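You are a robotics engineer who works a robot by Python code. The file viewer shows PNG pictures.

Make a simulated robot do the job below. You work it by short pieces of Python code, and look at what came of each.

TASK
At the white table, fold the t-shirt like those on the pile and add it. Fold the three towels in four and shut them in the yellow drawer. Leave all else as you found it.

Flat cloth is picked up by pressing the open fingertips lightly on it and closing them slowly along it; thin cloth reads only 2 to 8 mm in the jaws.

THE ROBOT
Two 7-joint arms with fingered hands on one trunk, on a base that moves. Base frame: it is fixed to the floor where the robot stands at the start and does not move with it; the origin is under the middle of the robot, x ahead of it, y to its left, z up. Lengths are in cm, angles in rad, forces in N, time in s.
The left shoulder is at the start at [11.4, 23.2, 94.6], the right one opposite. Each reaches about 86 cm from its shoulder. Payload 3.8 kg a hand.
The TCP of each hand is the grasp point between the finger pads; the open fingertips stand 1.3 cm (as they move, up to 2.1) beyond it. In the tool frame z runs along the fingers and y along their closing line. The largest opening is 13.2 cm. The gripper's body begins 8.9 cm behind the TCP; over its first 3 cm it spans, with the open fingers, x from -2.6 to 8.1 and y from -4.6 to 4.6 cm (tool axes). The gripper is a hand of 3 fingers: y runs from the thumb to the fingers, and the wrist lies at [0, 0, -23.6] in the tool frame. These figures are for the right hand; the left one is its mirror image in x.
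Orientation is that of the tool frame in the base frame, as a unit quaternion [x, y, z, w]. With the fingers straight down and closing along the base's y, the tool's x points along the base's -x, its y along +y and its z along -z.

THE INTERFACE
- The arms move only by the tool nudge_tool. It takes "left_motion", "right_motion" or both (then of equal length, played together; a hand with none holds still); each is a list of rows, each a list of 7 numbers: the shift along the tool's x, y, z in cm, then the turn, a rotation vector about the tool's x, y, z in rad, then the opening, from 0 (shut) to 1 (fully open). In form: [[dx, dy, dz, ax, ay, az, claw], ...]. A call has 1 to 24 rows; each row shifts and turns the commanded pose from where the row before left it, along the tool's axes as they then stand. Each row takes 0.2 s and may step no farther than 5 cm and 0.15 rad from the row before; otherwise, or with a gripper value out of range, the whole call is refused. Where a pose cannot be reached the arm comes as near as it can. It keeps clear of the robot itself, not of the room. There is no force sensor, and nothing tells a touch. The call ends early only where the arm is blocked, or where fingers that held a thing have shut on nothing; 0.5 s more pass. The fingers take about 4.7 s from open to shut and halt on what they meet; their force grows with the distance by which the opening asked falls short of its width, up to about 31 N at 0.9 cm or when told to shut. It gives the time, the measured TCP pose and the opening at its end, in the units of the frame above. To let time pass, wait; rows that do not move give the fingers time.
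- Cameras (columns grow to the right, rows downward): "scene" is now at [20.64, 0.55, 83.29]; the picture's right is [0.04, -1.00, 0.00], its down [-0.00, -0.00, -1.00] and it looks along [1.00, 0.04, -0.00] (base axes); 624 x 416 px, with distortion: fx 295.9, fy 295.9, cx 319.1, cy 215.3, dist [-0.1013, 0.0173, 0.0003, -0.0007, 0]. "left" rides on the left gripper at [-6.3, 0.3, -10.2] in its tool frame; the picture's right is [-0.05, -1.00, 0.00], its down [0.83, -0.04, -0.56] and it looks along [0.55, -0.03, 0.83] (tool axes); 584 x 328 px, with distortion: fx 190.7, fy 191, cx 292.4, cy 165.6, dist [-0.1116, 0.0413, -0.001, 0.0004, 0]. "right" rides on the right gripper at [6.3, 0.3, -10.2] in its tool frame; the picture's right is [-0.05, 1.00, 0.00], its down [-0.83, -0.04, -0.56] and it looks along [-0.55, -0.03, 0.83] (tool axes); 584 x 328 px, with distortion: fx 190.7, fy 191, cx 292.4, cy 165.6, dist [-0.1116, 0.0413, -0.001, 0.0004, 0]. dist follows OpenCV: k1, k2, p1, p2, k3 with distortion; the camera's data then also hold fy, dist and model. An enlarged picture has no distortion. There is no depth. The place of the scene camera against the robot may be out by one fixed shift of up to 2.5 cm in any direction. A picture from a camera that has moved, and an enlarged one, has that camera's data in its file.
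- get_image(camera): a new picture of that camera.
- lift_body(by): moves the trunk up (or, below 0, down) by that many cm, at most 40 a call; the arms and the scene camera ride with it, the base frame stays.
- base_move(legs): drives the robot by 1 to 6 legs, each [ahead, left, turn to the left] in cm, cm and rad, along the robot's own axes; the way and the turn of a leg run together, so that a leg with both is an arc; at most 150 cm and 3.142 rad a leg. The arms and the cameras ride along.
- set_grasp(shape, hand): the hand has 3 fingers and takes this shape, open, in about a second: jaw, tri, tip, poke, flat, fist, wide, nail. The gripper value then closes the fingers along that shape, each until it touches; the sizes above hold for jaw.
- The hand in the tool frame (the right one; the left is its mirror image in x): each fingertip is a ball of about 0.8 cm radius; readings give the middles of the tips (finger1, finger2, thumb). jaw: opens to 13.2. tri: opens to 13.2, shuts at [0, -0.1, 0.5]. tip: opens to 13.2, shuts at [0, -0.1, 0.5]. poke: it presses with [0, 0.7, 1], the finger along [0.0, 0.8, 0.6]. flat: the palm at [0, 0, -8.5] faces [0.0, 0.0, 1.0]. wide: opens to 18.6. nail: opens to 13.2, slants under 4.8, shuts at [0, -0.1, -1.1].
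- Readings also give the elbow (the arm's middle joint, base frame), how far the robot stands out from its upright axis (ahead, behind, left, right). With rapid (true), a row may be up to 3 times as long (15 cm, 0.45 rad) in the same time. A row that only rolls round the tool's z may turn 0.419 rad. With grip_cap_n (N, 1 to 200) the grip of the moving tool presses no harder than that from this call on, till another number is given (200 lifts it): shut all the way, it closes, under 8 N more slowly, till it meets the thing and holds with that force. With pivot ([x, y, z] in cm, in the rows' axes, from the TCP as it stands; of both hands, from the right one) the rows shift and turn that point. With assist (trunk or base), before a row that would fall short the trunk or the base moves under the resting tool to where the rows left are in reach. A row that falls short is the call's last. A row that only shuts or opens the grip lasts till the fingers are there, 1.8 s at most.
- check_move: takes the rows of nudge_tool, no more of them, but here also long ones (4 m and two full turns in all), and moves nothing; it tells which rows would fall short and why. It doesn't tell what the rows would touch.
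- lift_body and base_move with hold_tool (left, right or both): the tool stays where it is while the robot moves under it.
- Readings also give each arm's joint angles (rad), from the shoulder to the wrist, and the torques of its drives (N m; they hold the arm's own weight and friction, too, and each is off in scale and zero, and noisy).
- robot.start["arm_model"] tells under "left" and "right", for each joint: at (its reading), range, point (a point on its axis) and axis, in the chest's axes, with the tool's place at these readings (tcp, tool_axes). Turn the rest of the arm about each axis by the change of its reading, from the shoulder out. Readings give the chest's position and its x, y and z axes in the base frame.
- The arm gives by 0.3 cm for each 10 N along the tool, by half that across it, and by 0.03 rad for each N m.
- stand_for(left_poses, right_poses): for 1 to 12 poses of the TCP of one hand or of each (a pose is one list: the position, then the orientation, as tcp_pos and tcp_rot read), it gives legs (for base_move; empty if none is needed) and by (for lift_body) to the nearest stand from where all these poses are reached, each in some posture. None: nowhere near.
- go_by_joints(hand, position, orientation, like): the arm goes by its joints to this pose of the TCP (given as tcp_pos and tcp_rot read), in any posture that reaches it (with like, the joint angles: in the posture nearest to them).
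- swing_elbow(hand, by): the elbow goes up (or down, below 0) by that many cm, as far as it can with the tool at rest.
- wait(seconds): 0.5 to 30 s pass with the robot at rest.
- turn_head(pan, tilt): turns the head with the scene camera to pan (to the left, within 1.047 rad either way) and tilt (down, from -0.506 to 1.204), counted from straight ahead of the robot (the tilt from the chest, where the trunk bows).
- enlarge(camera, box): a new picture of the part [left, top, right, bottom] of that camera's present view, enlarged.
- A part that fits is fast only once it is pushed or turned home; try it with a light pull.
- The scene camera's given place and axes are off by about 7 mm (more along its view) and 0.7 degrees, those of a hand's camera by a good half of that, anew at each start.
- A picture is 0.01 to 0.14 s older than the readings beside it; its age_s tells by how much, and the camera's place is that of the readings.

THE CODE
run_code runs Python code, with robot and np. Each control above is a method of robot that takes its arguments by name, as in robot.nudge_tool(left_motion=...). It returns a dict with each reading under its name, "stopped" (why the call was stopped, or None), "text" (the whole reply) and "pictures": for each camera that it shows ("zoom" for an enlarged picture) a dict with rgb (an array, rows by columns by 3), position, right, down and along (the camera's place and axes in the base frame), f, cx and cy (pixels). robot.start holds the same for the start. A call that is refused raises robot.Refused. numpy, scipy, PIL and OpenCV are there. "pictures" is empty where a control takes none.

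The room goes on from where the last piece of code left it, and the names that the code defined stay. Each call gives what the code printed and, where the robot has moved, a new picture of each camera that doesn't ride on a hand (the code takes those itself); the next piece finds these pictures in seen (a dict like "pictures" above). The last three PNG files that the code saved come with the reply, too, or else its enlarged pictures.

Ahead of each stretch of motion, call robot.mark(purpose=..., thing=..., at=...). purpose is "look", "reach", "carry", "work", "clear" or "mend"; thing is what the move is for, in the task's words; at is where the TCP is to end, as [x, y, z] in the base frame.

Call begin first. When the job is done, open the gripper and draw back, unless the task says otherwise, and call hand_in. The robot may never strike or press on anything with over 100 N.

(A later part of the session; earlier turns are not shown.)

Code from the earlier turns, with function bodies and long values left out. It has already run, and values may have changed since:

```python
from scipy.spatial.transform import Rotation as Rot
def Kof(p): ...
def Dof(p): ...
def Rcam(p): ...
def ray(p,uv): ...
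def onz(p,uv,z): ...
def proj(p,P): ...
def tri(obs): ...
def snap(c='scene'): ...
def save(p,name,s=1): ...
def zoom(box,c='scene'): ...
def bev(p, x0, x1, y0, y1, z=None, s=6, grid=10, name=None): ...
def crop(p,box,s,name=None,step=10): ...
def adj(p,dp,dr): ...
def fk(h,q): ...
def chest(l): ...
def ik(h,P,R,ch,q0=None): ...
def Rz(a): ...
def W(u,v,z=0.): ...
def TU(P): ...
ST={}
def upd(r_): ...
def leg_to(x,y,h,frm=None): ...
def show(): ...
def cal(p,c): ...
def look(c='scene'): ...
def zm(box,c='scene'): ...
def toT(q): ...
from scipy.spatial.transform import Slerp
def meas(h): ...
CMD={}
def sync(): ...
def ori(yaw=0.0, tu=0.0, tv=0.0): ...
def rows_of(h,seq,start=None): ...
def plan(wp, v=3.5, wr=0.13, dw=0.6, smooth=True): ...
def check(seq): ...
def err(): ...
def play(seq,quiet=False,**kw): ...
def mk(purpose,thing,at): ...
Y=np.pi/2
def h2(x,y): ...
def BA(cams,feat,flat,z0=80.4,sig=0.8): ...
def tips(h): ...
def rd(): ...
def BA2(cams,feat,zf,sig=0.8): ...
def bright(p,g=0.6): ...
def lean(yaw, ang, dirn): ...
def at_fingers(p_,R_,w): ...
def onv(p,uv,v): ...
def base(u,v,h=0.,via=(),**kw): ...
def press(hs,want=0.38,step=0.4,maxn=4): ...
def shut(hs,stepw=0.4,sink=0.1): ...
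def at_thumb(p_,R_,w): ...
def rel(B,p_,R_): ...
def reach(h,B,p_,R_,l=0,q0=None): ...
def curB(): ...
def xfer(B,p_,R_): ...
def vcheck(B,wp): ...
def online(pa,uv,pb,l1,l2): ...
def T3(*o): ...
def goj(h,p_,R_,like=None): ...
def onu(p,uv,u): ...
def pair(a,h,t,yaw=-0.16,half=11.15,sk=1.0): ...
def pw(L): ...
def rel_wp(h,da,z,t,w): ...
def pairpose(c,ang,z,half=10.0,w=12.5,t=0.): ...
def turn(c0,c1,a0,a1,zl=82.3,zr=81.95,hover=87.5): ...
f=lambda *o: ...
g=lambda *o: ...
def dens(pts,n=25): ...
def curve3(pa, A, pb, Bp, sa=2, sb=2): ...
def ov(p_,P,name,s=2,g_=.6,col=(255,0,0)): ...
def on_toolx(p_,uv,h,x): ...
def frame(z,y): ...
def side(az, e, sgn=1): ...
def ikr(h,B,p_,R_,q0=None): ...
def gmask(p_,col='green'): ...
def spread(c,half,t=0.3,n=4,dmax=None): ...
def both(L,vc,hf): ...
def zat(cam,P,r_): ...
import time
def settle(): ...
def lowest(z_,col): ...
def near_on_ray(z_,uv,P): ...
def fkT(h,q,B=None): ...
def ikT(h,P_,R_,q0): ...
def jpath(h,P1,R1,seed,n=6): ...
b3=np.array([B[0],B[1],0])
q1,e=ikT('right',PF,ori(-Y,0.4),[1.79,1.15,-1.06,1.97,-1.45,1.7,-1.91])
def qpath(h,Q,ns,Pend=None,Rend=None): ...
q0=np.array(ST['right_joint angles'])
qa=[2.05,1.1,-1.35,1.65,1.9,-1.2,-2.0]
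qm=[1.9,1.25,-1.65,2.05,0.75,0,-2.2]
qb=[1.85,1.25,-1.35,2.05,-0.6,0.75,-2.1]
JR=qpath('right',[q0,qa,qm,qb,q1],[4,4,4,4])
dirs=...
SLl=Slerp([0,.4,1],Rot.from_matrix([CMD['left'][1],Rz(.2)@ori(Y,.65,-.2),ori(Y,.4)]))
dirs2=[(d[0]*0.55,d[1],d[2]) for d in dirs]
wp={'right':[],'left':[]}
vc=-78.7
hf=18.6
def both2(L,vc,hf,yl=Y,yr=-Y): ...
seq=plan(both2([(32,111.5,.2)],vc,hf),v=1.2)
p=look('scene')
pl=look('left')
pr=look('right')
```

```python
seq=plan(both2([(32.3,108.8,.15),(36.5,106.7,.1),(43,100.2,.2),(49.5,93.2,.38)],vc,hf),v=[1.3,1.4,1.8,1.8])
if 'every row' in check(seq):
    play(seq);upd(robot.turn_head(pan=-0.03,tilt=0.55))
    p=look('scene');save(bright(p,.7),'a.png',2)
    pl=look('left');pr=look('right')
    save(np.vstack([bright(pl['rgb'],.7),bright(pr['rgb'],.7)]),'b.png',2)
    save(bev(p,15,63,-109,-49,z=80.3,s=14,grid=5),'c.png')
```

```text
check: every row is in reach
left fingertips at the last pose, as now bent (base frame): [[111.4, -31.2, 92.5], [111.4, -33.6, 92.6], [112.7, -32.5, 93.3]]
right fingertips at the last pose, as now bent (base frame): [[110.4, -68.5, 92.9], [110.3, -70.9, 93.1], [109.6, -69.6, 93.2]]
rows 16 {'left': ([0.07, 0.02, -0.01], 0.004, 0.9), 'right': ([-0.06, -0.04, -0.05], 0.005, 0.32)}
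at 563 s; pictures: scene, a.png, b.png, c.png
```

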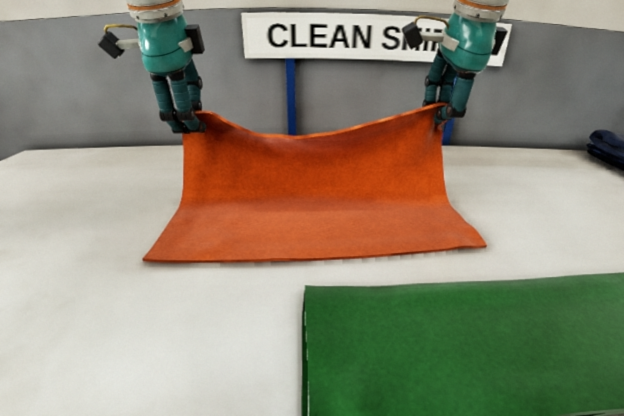

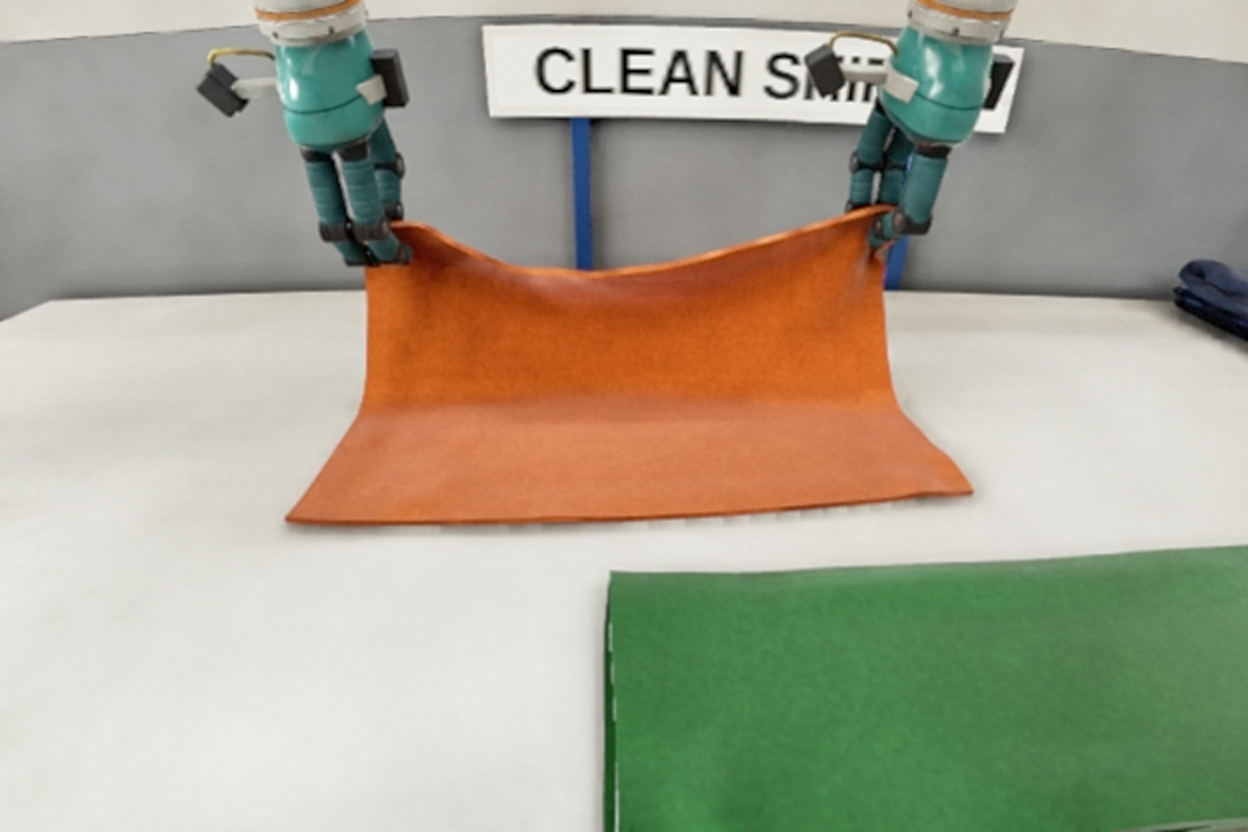

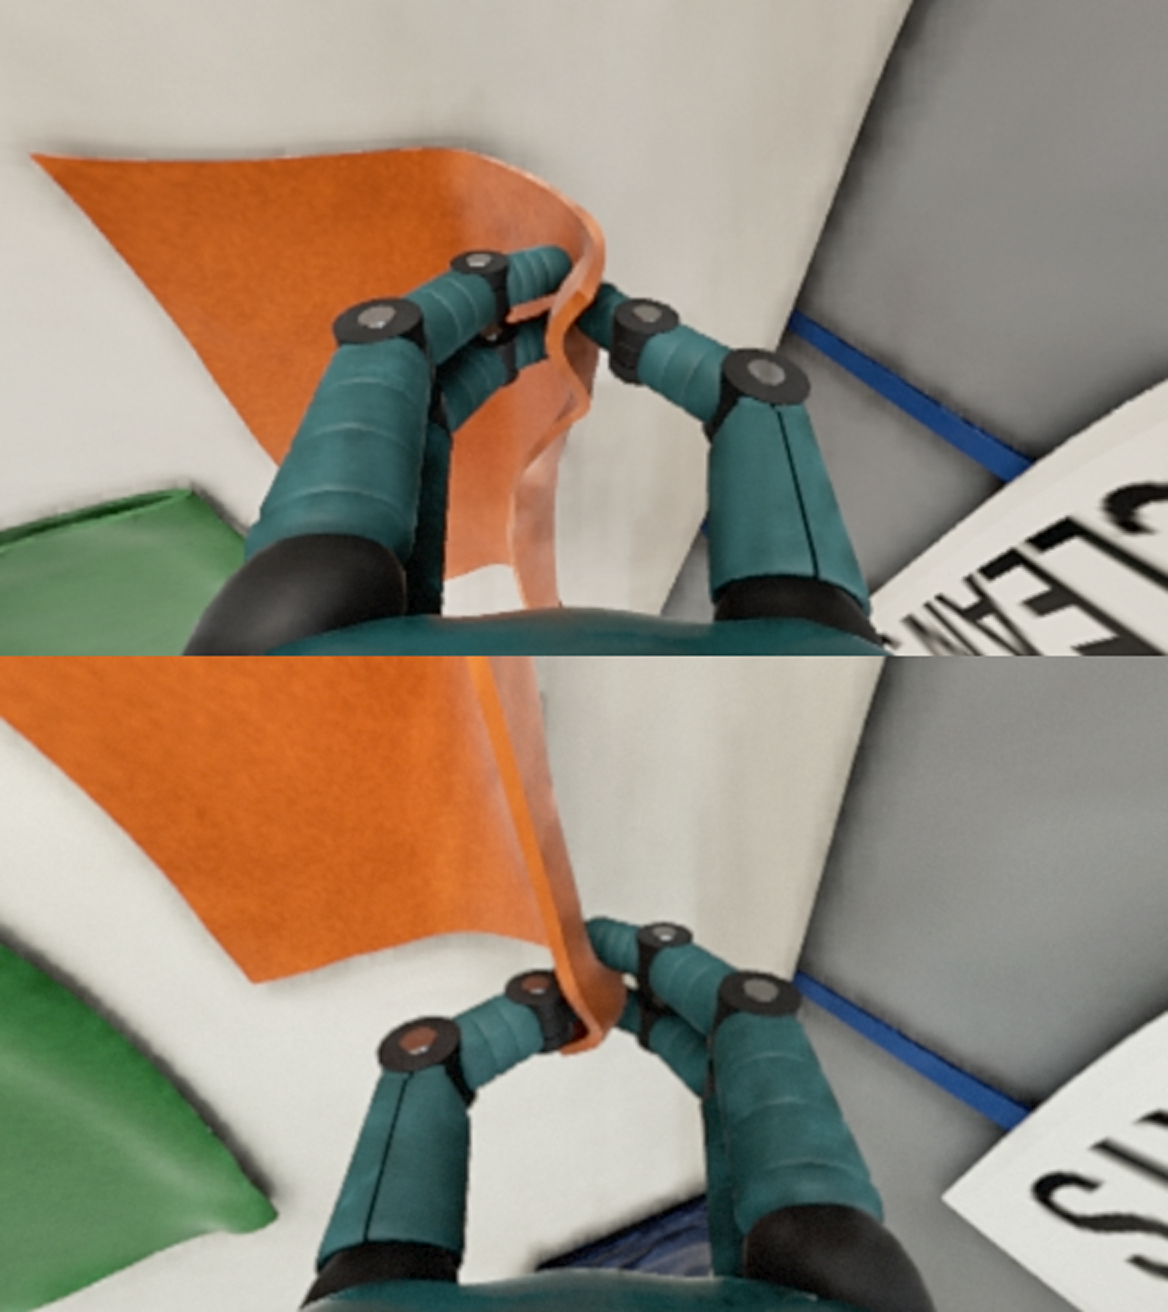

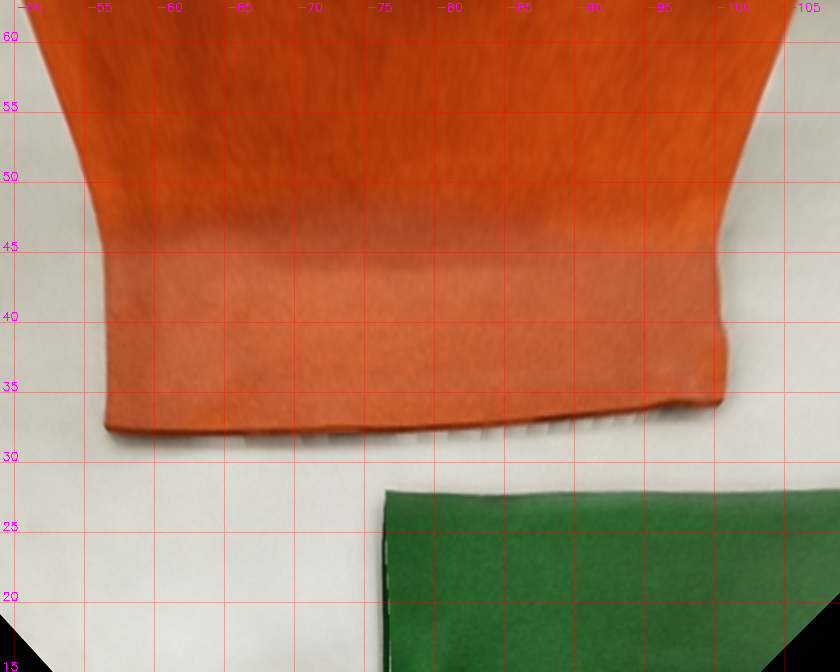

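```python
def foldback(uL,vL,uR,vR,yl,yr,u0):
    Lp=[(u0-4.7,92.3,.55),(None,89,.8),(None,84.2,1.02)]
    wp={}
    for h,uu,vv,yy in(('left',uL,vL,yl),('right',uR,vR,yr)):
        v0=CMD[h][0][1];wp[h]=[((uu+.68*(u0-uu),v0*.6+vv*.4,92.3),ori(yy,.55)),((uu+.3*(u0-uu),v0*.2+vv*.8,89),ori(yy,.8)),((uu,vv,84.2),ori(yy,1.02))]
    return plan(wp,v=[1.5,1.5,1.3],wr=.11)
mk('work','orange towel',(35.5,-78.5,84.2))
seq=foldback(34.4,-59.5,36.5,-97.5,Y,-Y,49.5)
if 'every row' in check(seq):
    play(seq)
    p=look('scene');save(bright(p,.7),'a.png',2)
    pl=look('left');pr=look('right')
    save(np.vstack([bright(pl['rgb'],.7),bright(pr['rgb'],.7)]),'b.png',2)
```

```text
check: right hand would fall short: row 11, 12, 13 (row 11: joint 5 at its end (1 is at the shoulder); short by 1.3 cm and 0.052 rad; another posture of the arm reaches the last pose; with assist the robot looks for a place from which the rows are in reach)
left fingertips at the last pose, as now bent (base frame): [[96.9, -29.7, 83.2], [96.8, -32.1, 83.4], [97.4, -30.9, 84.7]]
right fingertips at the last pose, as now bent (base frame): [[97.4, -67.8, 84.4], [97.2, -70.2, 84.5], [96.6, -69.0, 84.2]]
at 563 s; pictures: scene
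```

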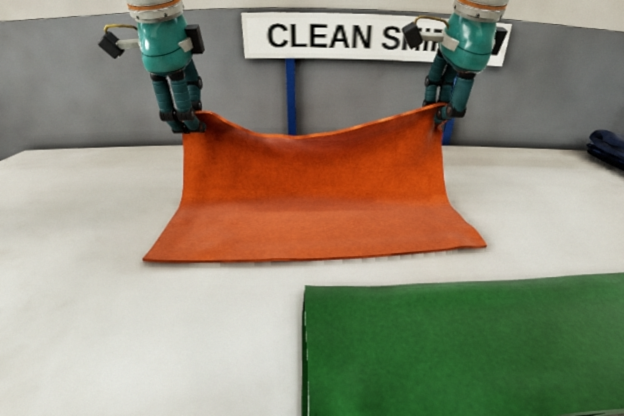

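```python
def foldback(uL,vL,uR,vR,yl,yr,u0,tl=1.02,tr=1.02,tvr=0.):
    wp={}
    for h,uu,vv,yy,tt,tv in(('left',uL,vL,yl,tl,0),('right',uR,vR,yr,tr,tvr)):
        v0=CMD[h][0][1];wp[h]=[((uu+.68*(u0-uu),v0*.6+vv*.4,92.3),ori(yy,.55*tt,tv*.4)),((uu+.3*(u0-uu),v0*.2+vv*.8,89),ori(yy,.8*tt,tv*.7)),((uu,vv,84.2),ori(yy,tt,tv))]
    return plan(wp,v=[1.5,1.5,1.3],wr=.11)
for tr,tvr in((.9,.1),(.82,.15),(.75,.2)):
    seq=foldback(34.4,-59.5,36.3,-97.5,Y,-Y,49.5,1.02,tr,tvr)
    if 'every row' in check(seq):
        print(tr,tvr);play(seq)
        p=look('scene');save(bright(p,.7),'a.png',2)
        pl=look('left');pr=look('right')
        save(np.vstack([bright(pl['rgb'],.7),bright(pr['rgb'],.7)]),'b.png',2);show();break
```

```text
check: right hand would fall short: row 12, 13 (row 12: joint 5 at its end (1 is at the shoulder); short by 0.8 cm and 0.017 rad; another posture of the arm reaches the last pose; with assist the robot looks for a place from which the rows are in reach)
left fingertips at the last pose, as now bent (base frame): [[96.9, -29.7, 83.1], [96.8, -32.1, 83.4], [97.4, -30.9, 84.7]]
right fingertips at the last pose, as now bent (base frame): [[97.1, -67.8, 84.4], [97.1, -70.2, 84.3], [96.4, -68.9, 84.2]]
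check: every row is in reach
left fingertips at the last pose, as now bent (base frame): [[96.9, -29.7, 83.1], [96.8, -32.1, 83.4], [97.4, -30.9, 84.7]]
right fingertips at the last pose, as now bent (base frame): [[97.1, -67.8, 84.4], [97.1, -70.2, 84.3], [96.4, -69.0, 84.2]]
0.82 0.15
rows 13 {'left': ([0.04, 0.11, -0.05], 0.004, 0.85), 'right': ([-0.02, 0.07, -0.05], 0.006, 0.32)}
left T [ 34.44 -59.39  84.15] rot [-0.598, 0.637, -0.355, 0.334] w 0.85 q [0.956, 0.949, -1.388, 2.053, -0.075, -1.26, -1.435]
right T [ 36.28 -97.43  84.15] rot [0.668, 0.625, 0.326, 0.239] w 0.32 q [1.035, 1.101, -1.354, 1.991, -2.861, 0.923, -1.515]
base [44.49, -45.74, -0.061] [-17.1 -77.4   0. ] trunk [-48.1, 0.0] clock 566.4
at 566 s; pictures: scene, a.png, b.png
```

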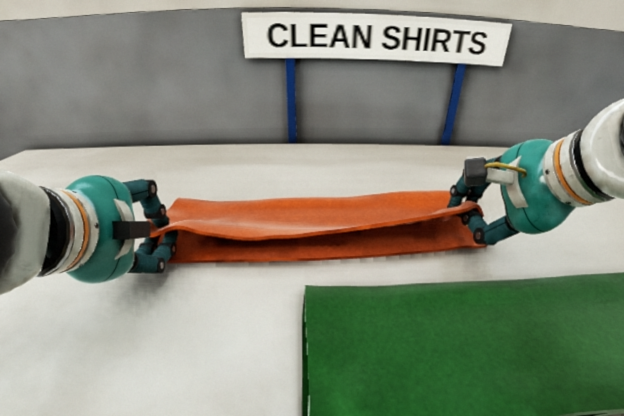

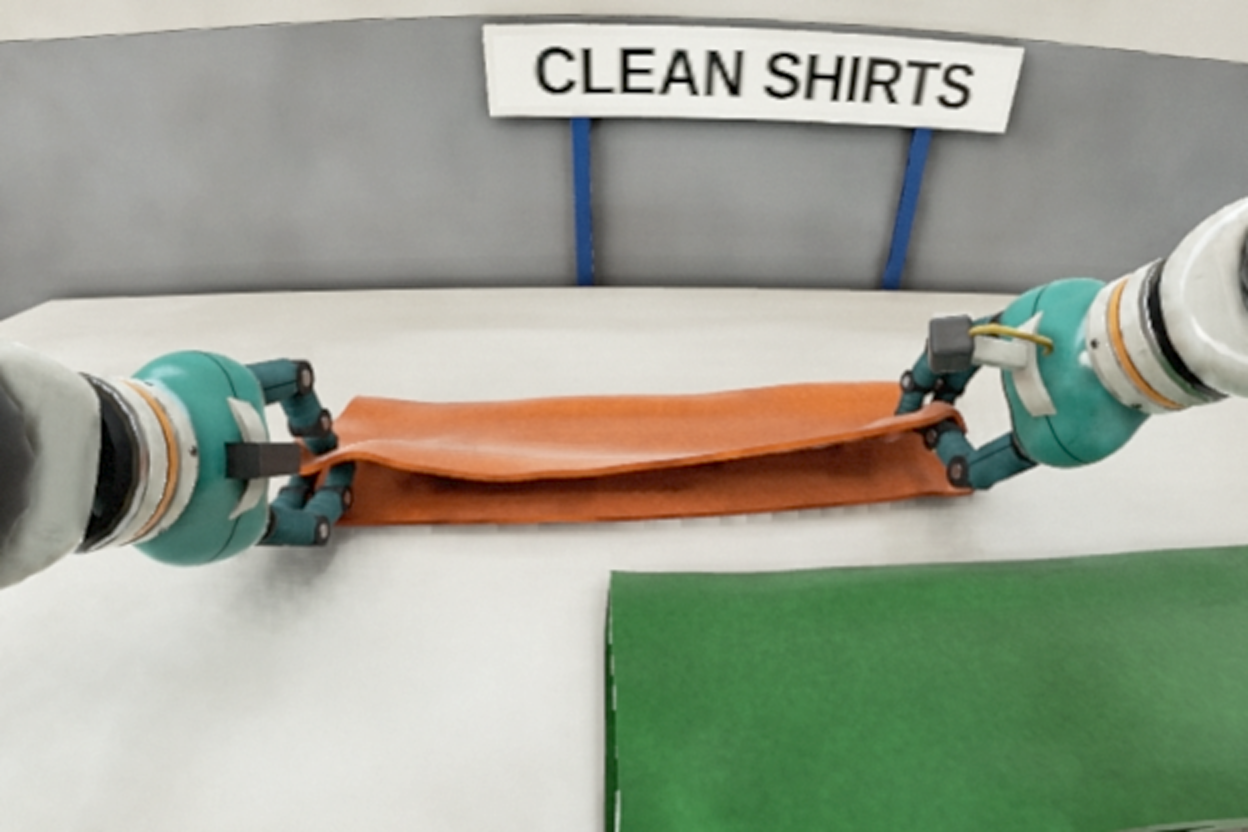

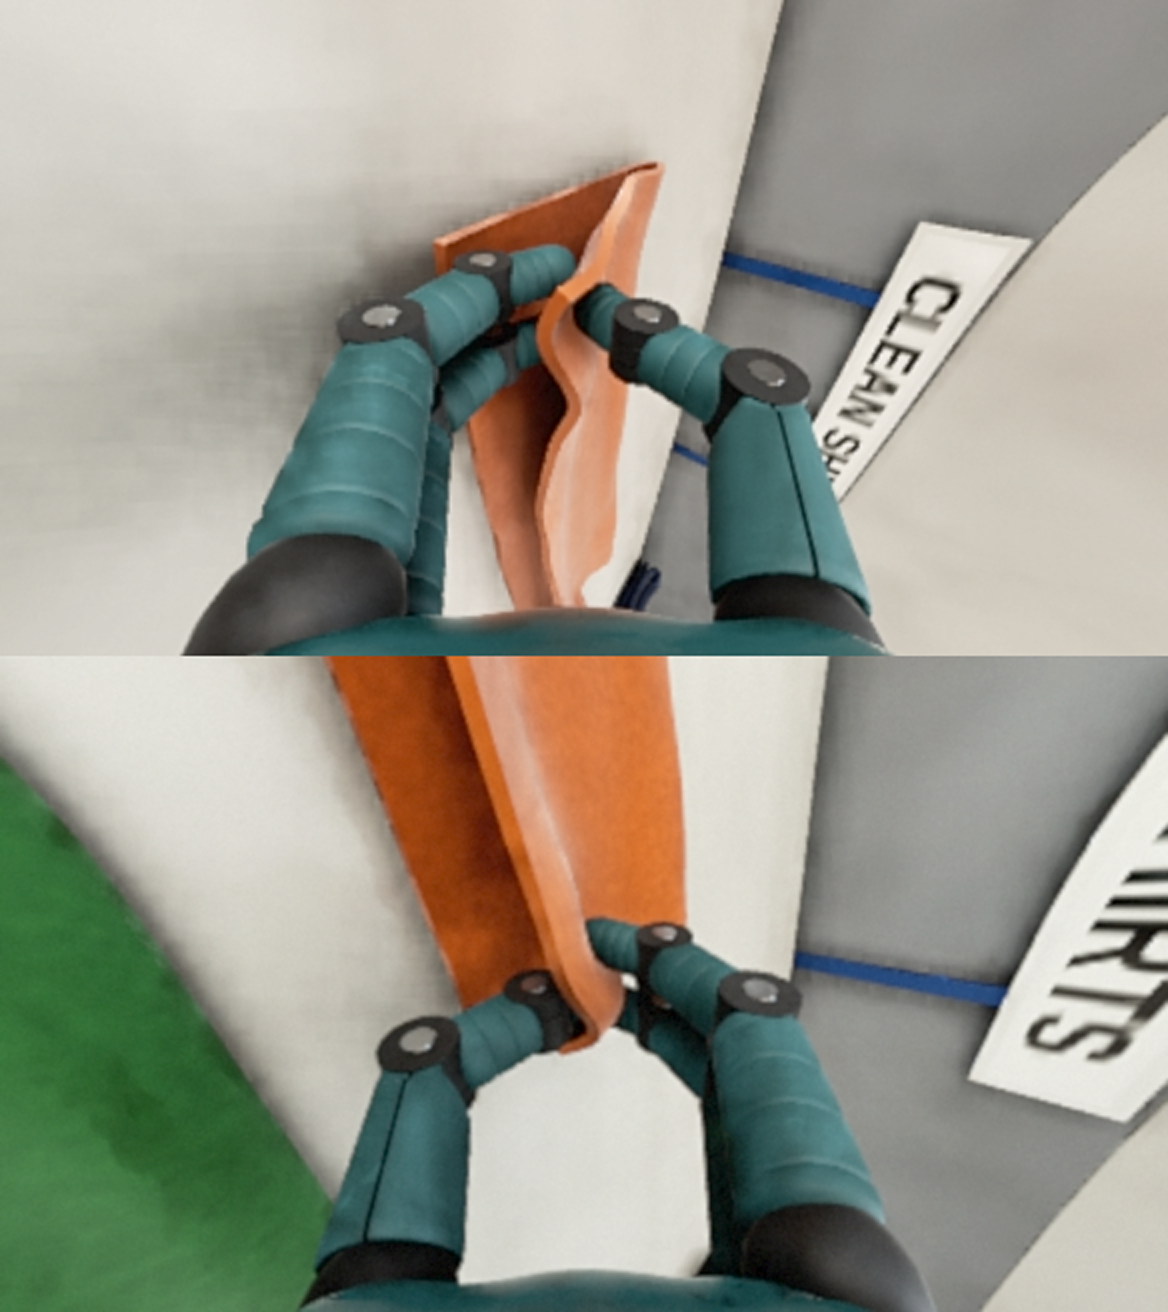

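```python
mk('clear','orange towel',(28,-78.5,93))
def release(tl=1.02,tr=1.02,tvr=0.,yl=Y,yr=Y):
    wp={}
    for h,yy,tt,tv,sg in(('left',yl,tl,0,1),('right',yr,tr,tvr,-1)):
        u,v,z=CMD[h][0]
        wp[h]=[((u,v,z+.15),ori(yy,tt-.04,tv),2.8),((u-5.5,v+sg*.5,z+.5),ori(yy,min(.72,tt-.25),tv),3.6),((u-6,v+sg*3,z+9),ori(yy,.42,tv),5)]
    return plan(wp,v=[1,1.5,3],dw=.6)
seq=release(1.02,.82,.15,Y,-Y)
if 'every row' in check(seq):
    play(seq)
    p=look('scene');zs=zm([100,140,540,310],'scene');save(bright(zs,.7),'a.png',2)
    save(bev(p,15,63,-109,-49,z=81,s=14,grid=5),'c.png');show()
```

```text
check: every row is in reach
left fingertips at the last pose, as now bent (base frame): [[90.6, -26.3, 92.5], [90.5, -28.7, 92.6], [91.8, -27.6, 93.4]]
right fingertips at the last pose, as now bent (base frame): [[90.9, -70.4, 93.3], [90.9, -72.8, 93.0], [90.3, -71.6, 93.3]]
rows 12 {'left': ([0.09, 0.15, -0.1], 0.003, 4.75), 'right': ([-0.13, 0.05, 0.0], 0.008, 4.86)}
left T [ 28.49 -56.35  93.1 ] rot [-0.67, 0.712, -0.151, 0.144] w 4.75 q [1.292, 1.206, -1.229, 2.18, 1.066, -1.328, -1.81]
right T [  30.17 -100.45   93.2 ] rot [0.712, 0.666, 0.199, 0.099] w 4.86 q [1.344, 1.361, -1.347, 2.117, -1.946, 1.005, -1.944]
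base [44.48, -45.74, -0.061] [-17.11 -77.41   0.  ] trunk [-48.1, 0.0] clock 569.8
at 570 s; pictures: scene, a.png, c.png
```

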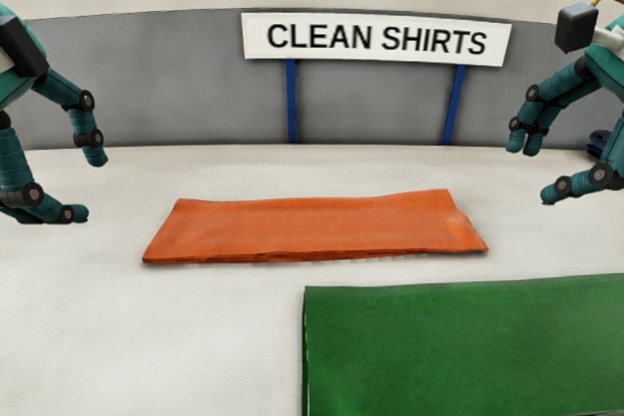

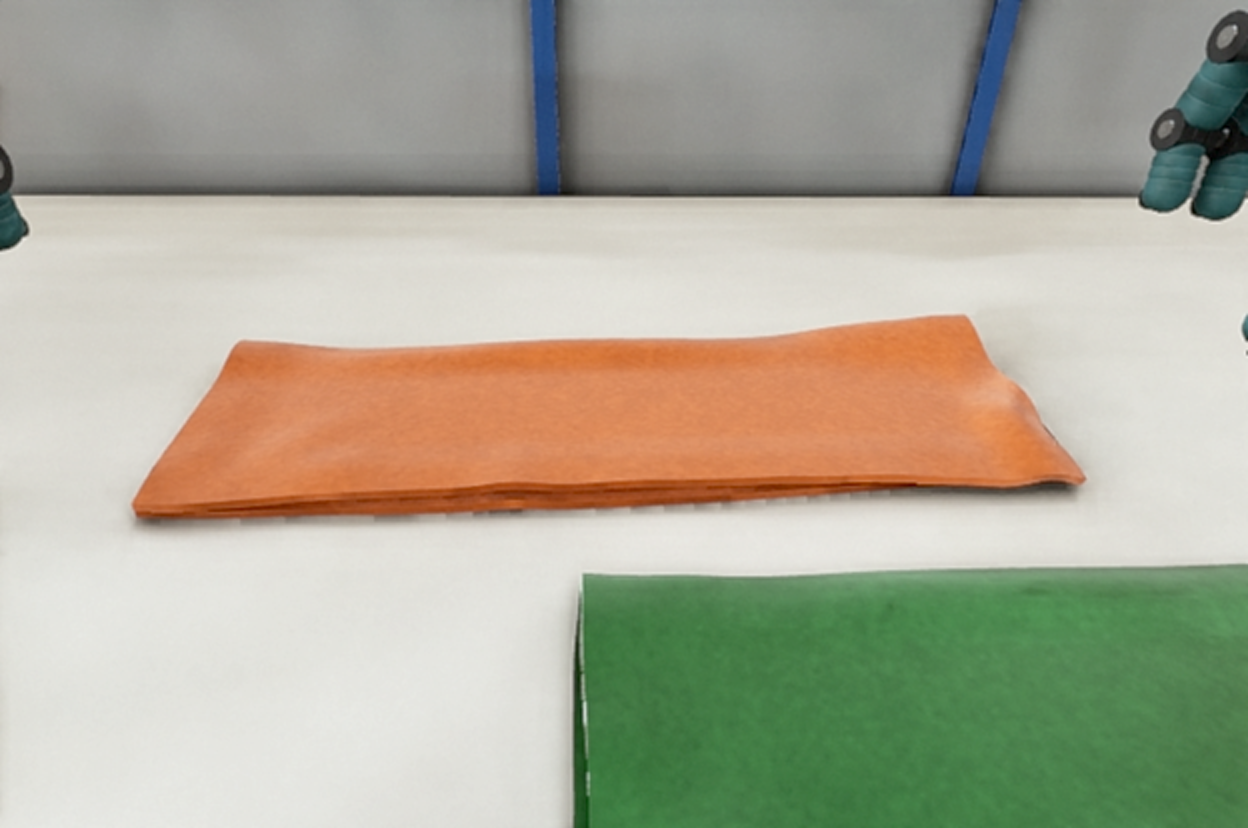

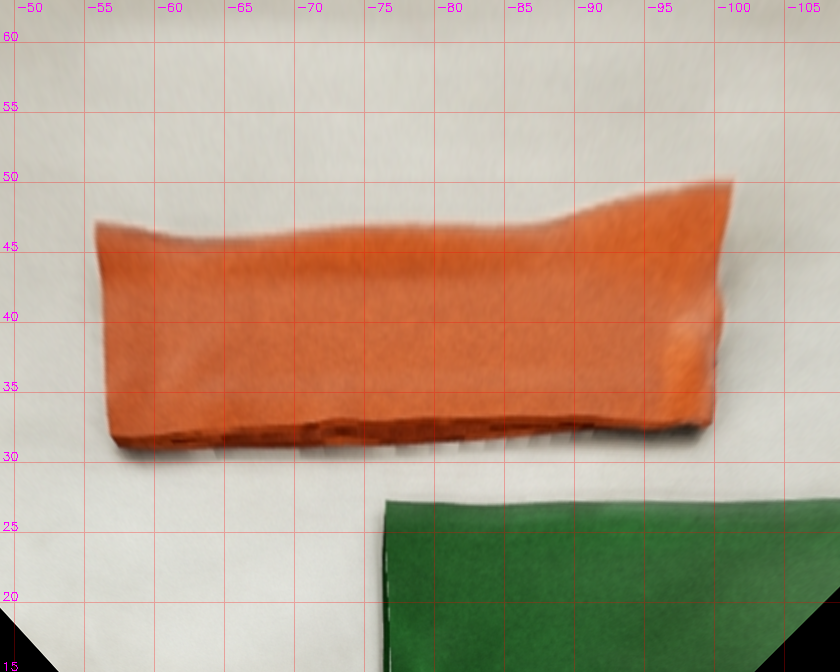

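```python
sync();B=curB();b3=np.array([B[0],B[1],0])
mk('reach','teal towel',(20,-14,100))
q0=np.array(ST['right_joint angles']);q1,e=ikT('right',b3+[45,-14,101],ori(Y,.45,.25),[1.4,1.2,-1.2,2.1,1.2,-1.2,-1.9]);print(q1.round(2),e)
JR=qpath('right',[q0,q1],[10]);print([(a-b3).round().tolist() for a,_ in JR])
Lt=b3+[42,24,100];L0=CMD['left']
SLl=Slerp([0,1],Rot.from_matrix([L0[1],ori(Y,.45,-.15)]))
wp={'right':JR,'left':[(L0[0]+(Lt-L0[0])*(i+1)/10,SLl((i+1)/10).as_matrix()) for i in range(10)]}
seq=plan(wp,v=3.5,wr=.145);print(len(seq['left']));t=check(seq)
```

```text
[ 1.42  1.23 -1.14  2.23  1.26 -1.2  -1.76] 2.8792560626700765e-05
[[44.0, -15.0, 95.0], [42.0, -8.0, 100.0], [42.0, -4.0, 106.0], [44.0, -2.0, 112.0], [48.0, -2.0, 116.0], [51.0, -4.0, 117.0], [54.0, -7.0, 115.0], [54.0, -9.0, 110.0], [51.0, -12.0, 105.0], [45.0, -14.0, 101.0]]
27
check: every row is in reach
left fingertips at the last pose, as now bent (base frame): [[85.3, -23.2, 98.0], [85.1, -25.6, 98.4], [91.1, -24.5, 101.1]]
right fingertips at the last pose, as now bent (base frame): [[85.8, -63.1, 98.8], [85.9, -60.7, 99.3], [91.8, -62.7, 102.1]]
at 570 s; pictures: scene
```

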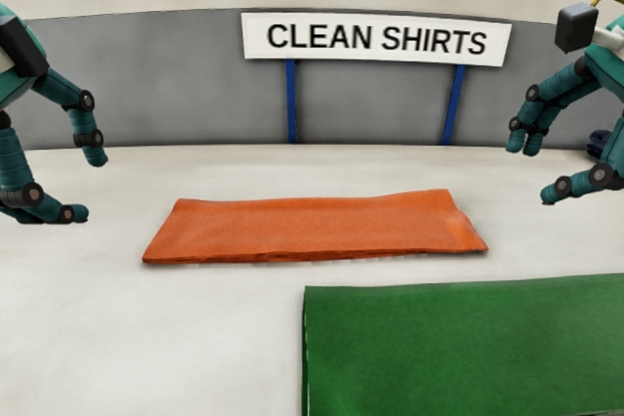

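```python
play(seq)
base(-25,-34,0.)
upd(robot.turn_head(pan=0.3,tilt=0.5));show()
p=look('scene');zs=zat('scene',[33,-17,84],85);save(bright(zs,.6),'a.png',2)
zl=zat('left',[33,-17,84],110);zr=zat('right',[33,-17,84],75)
save(bright(zl,.6),'b.png',2);save(bright(zr,.6),'c.png',2)
```

```text
rows 27 {'left': ([-0.02, -0.05, 0.08], 0.004, 4.75), 'right': ([0.03, 0.12, -0.04], 0.007, 4.88)}
base [-25.18 -34.59] 0.007
left T [ 16.8  -10.36 100.11] rot [-0.666, 0.708, -0.212, 0.098] w 4.75 q [1.285, 1.524, -1.082, 2.346, 1.311, -1.155, -1.923]
right T [ 19.9  -48.24 100.93] rot [-0.666, 0.701, -0.078, 0.242] w 4.88 q [2.255, 1.185, -2.176, 2.231, 1.321, -0.632, -1.557]
base [38.99, -2.52, -0.053] [-25.18 -34.59   0.  ] trunk [-48.1, 0.1] clock 582.3
at 582 s; pictures: scene, a.png, b.png, c.png
```

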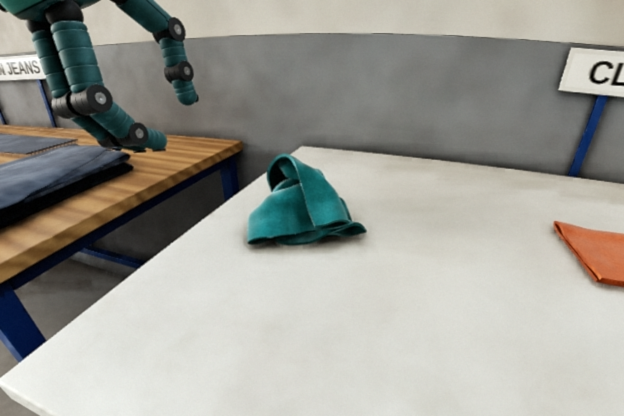

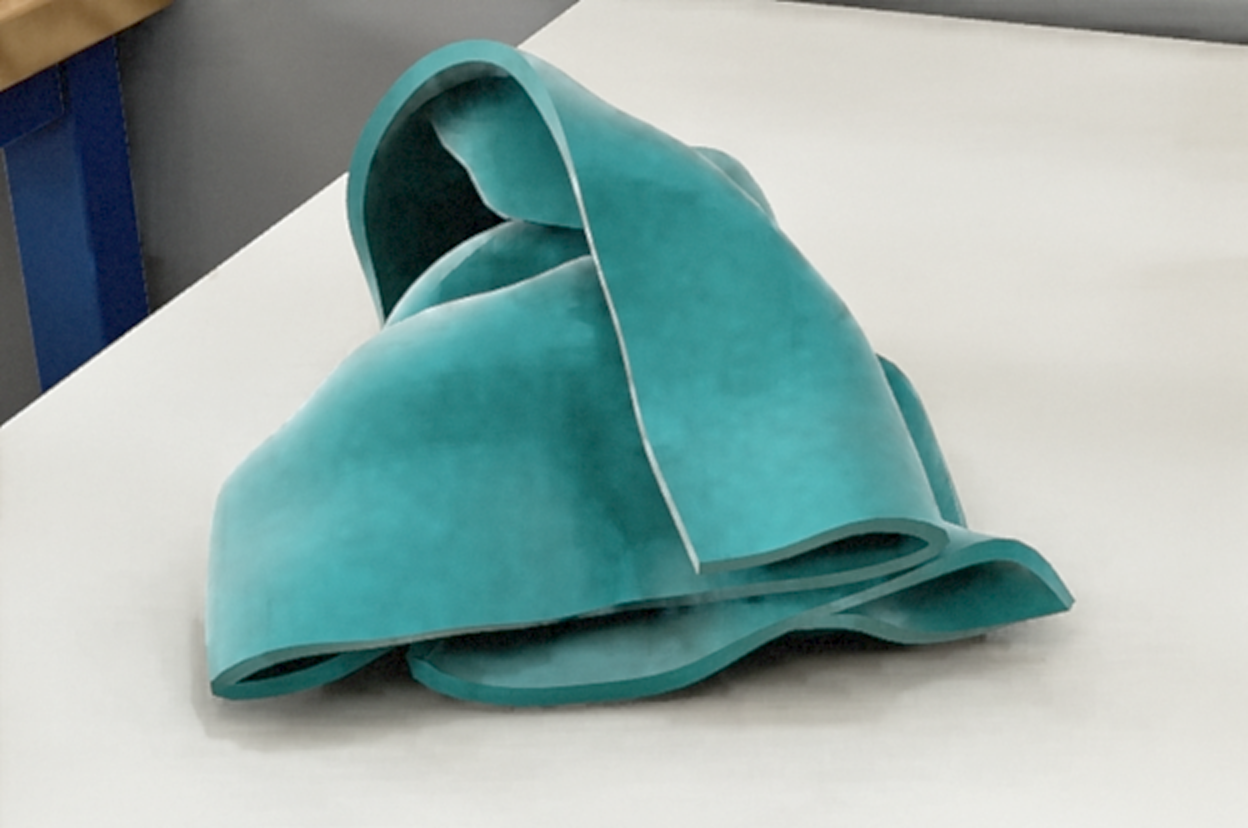

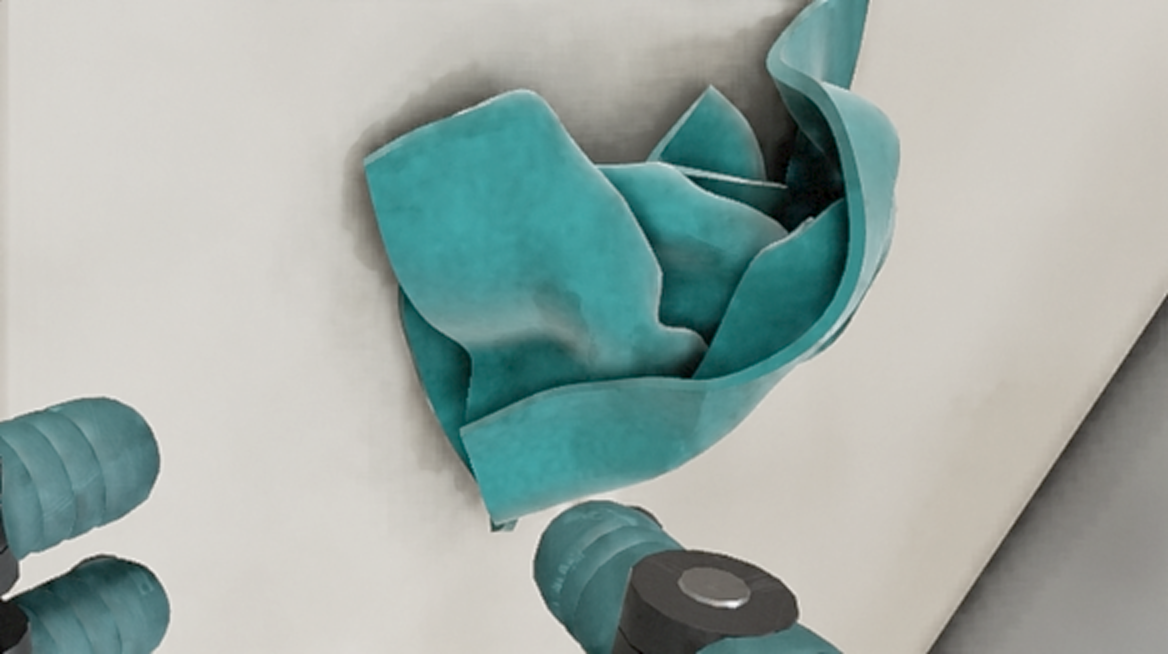

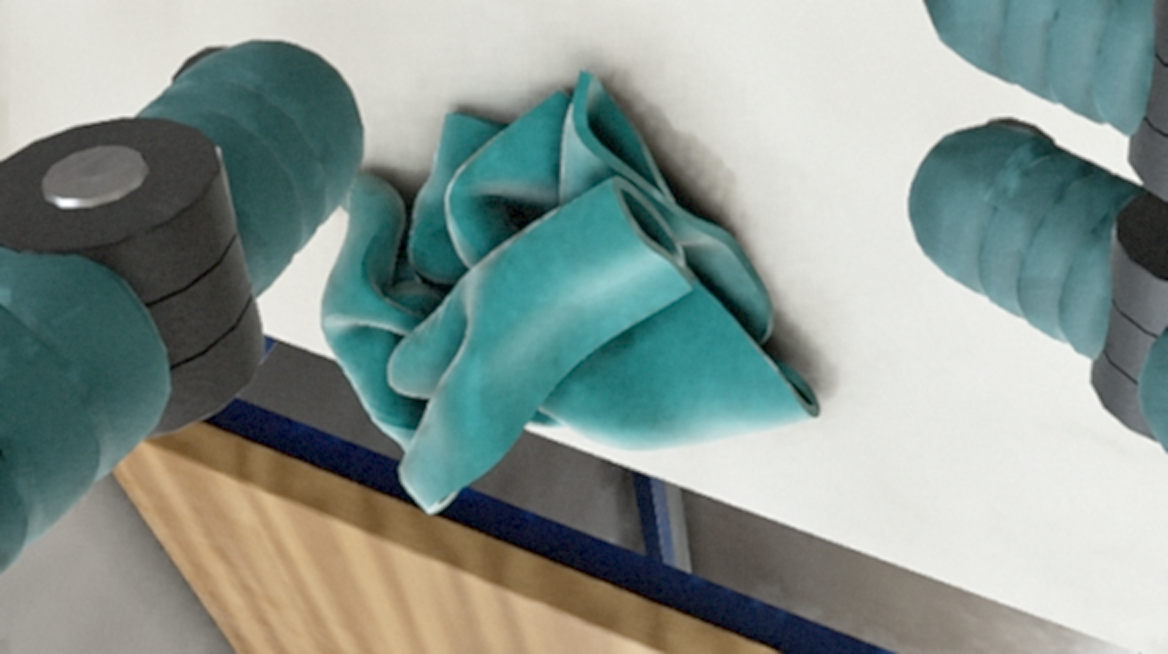

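```python
print('T',g((zs,(697,567)),(zl,(461,432)),(zr,(692,288))))
X,e=curve3(zs,[(697,567),(668,500),(640,420),(620,335),(595,255),(575,180),(545,90),(490,50)],zl,[(461,432),(510,405),(570,385),(640,380),(710,385),(770,365),(825,320),(855,250)]);print('A');print(np.c_[X,e][::3].round(1))
X,e=curve3(zs,[(697,567),(750,562),(810,545),(870,525),(920,524),(942,538)],zr,[(692,288),(684,265),(668,235),(645,200),(625,183),(615,182)]);print('B');print(np.c_[X,e][::3].round(1))
print('loop',g((zs,(942,538)),(zl,(492,520)),(zr,(615,182))))
print('2nd left',g((zs,(213,688)),(zl,(366,162)),(zr,(816,410))))
X,e=curve3(zs,[(213,688),(280,660),(400,640),(550,618),(680,598),(800,582),(900,565)],zl,[(366,162),(378,220),(400,283),(440,328),(468,350),(470,400),(468,440)]);print('2nd');print(np.c_[X,e][::4].round(1))
```

```text
T ([29.3, -19.9, 83.3], [0.25, 0.31, 0.2])
A
[[ 29.3 -19.8  83.5   0.5]
 [ 29.  -19.5  84.1   0.2]
 [ 29.3 -19.1  84.5   0. ]
 [ 30.2 -18.5  84.8   0. ]
 [ 30.9 -17.9  85.2   0. ]
 [ 31.8 -17.5  85.7   0. ]
 [ 32.3 -17.1  86.3   0. ]
 [ 32.6 -16.7  87.    0. ]
 [ 32.9 -16.4  87.7   0. ]
 [ 33.1 -16.1  88.3   0. ]
 [ 33.3 -15.8  89.    0. ]
 [ 33.5 -15.5  89.9   0. ]
 [ 34.  -14.9  90.5   0. ]
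 [ 33.6 -14.5  91.    0. ]
 [ 33.2 -14.2  91.5   0. ]]
B
[[ 29.4 -19.6  83.    0.2]
 [ 29.2 -20.2  83.4   0.1]
 [ 28.9 -20.8  83.7   0. ]
 [ 28.7 -21.4  84.1   0. ]
 [ 28.5 -22.   84.5   0. ]
 [ 28.3 -22.6  85.    0. ]
 [ 28.  -23.2  85.4   0.1]
 [ 28.  -23.6  85.5   0. ]
 [ 28.  -24.1  85.6   0. ]
 [ 28.2 -24.2  85.4   0. ]
 [ 28.5 -24.4  85.1   0. ]]
loop ([31.5, -24.1, 83.4], [0.29, 0.27, 0.25])
2nd left ([25.9, -11.3, 81.0], [0.27, 0.29, 0.15])
2nd
[[ 25.9 -11.3  81.1   0.5]
 [ 26.2 -11.9  81.2   0. ]
 [ 26.4 -13.1  81.7   0. ]
 [ 27.  -14.5  81.9   0. ]
 [ 28.3 -16.   81.8   0. ]
 [ 29.8 -17.3  81.5   0. ]
 [ 30.8 -18.8  81.5   0. ]
 [ 30.8 -20.4  82.    0. ]
 [ 31.2 -21.7  82.    0.5]
 [ 32.  -22.5  81.5   1.5]]
at 582 s; pictures: none, as the robot has not moved
```

```python
sync()
azT=0.52;RT_=Rz(azT)@ori(-Y,1.25);dT=np.array([np.cos(azT),np.sin(azT),0])
E0=np.array([30.5,-22.3,82.9])
mk('reach','teal towel',E0+2*dT)
pre=at_thumb(E0-4.5*dT,RT_,3.5)
SR=Slerp([0,1],Rot.from_matrix([CMD['right'][1],Rz(.3)@ori(0,.8)]))
wp={'right':[((21,-38,96),Rz(.3)@ori(0,.8),4),(pre-3*dT+[0,0,3],Rz(azT)@ori(-Y+.15,1.2),3.5),(pre,RT_,3.5)],'left':[((16,-7,103),None),((15,-4,106),None),((15,-3.5,106.5),None)]}
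seq=plan(wp,v=[3.5,3,1.6],wr=.145);print(len(seq['left']))
if 'every row' in check(seq):
    play(seq);show();print(tips('right').round(1))
    zr=zm([200,50,400,210],'right');save(bright(zr,.6),'b.png',2)
    zs=zat('scene',[30,-21,84],60);save(bright(zs,.6),'a.png',2)
    zl=zat('left',[29,-21,83],50);save(bright(zl,.6),'c.png',2)
```

```text
21
check: every row is in reach
left fingertips at the last pose, as now bent (base frame): [[78.4, 27.2, 104.4], [78.2, 24.9, 104.7], [84.2, 25.9, 107.5]]
right fingertips at the last pose, as now bent (base frame): [[92.5, 6.3, 88.5], [93.6, 4.2, 88.5], [91.0, 4.2, 82.2]]
rows 21 {'left': ([0.02, 0.02, 0.04], 0.002, 4.75), 'right': ([0.08, -0.04, 0.0], 0.005, 3.34)}
left T [ 15.02  -3.48 106.54] rot [-0.666, 0.708, -0.212, 0.099] w 4.75 q [1.311, 1.824, -0.991, 2.313, 1.637, -1.101, -2.236]
right T [ 27.04 -24.36  85.5 ] rot [0.426, 0.69, 0.497, 0.31] w 3.34 q [0.935, 0.408, -1.302, 1.677, -0.375, -0.911, 1.443]
base [38.99, -2.52, -0.053] [-25.18 -34.59   0.  ] trunk [-48.1, 0.1] clock 586.9
[[ 27.6 -22.7  87.7]
 [ 28.8 -24.7  87.7]
 [ 26.7 -24.7  82.9]]
at 587 s; pictures: scene, b.png, a.png, c.png
```

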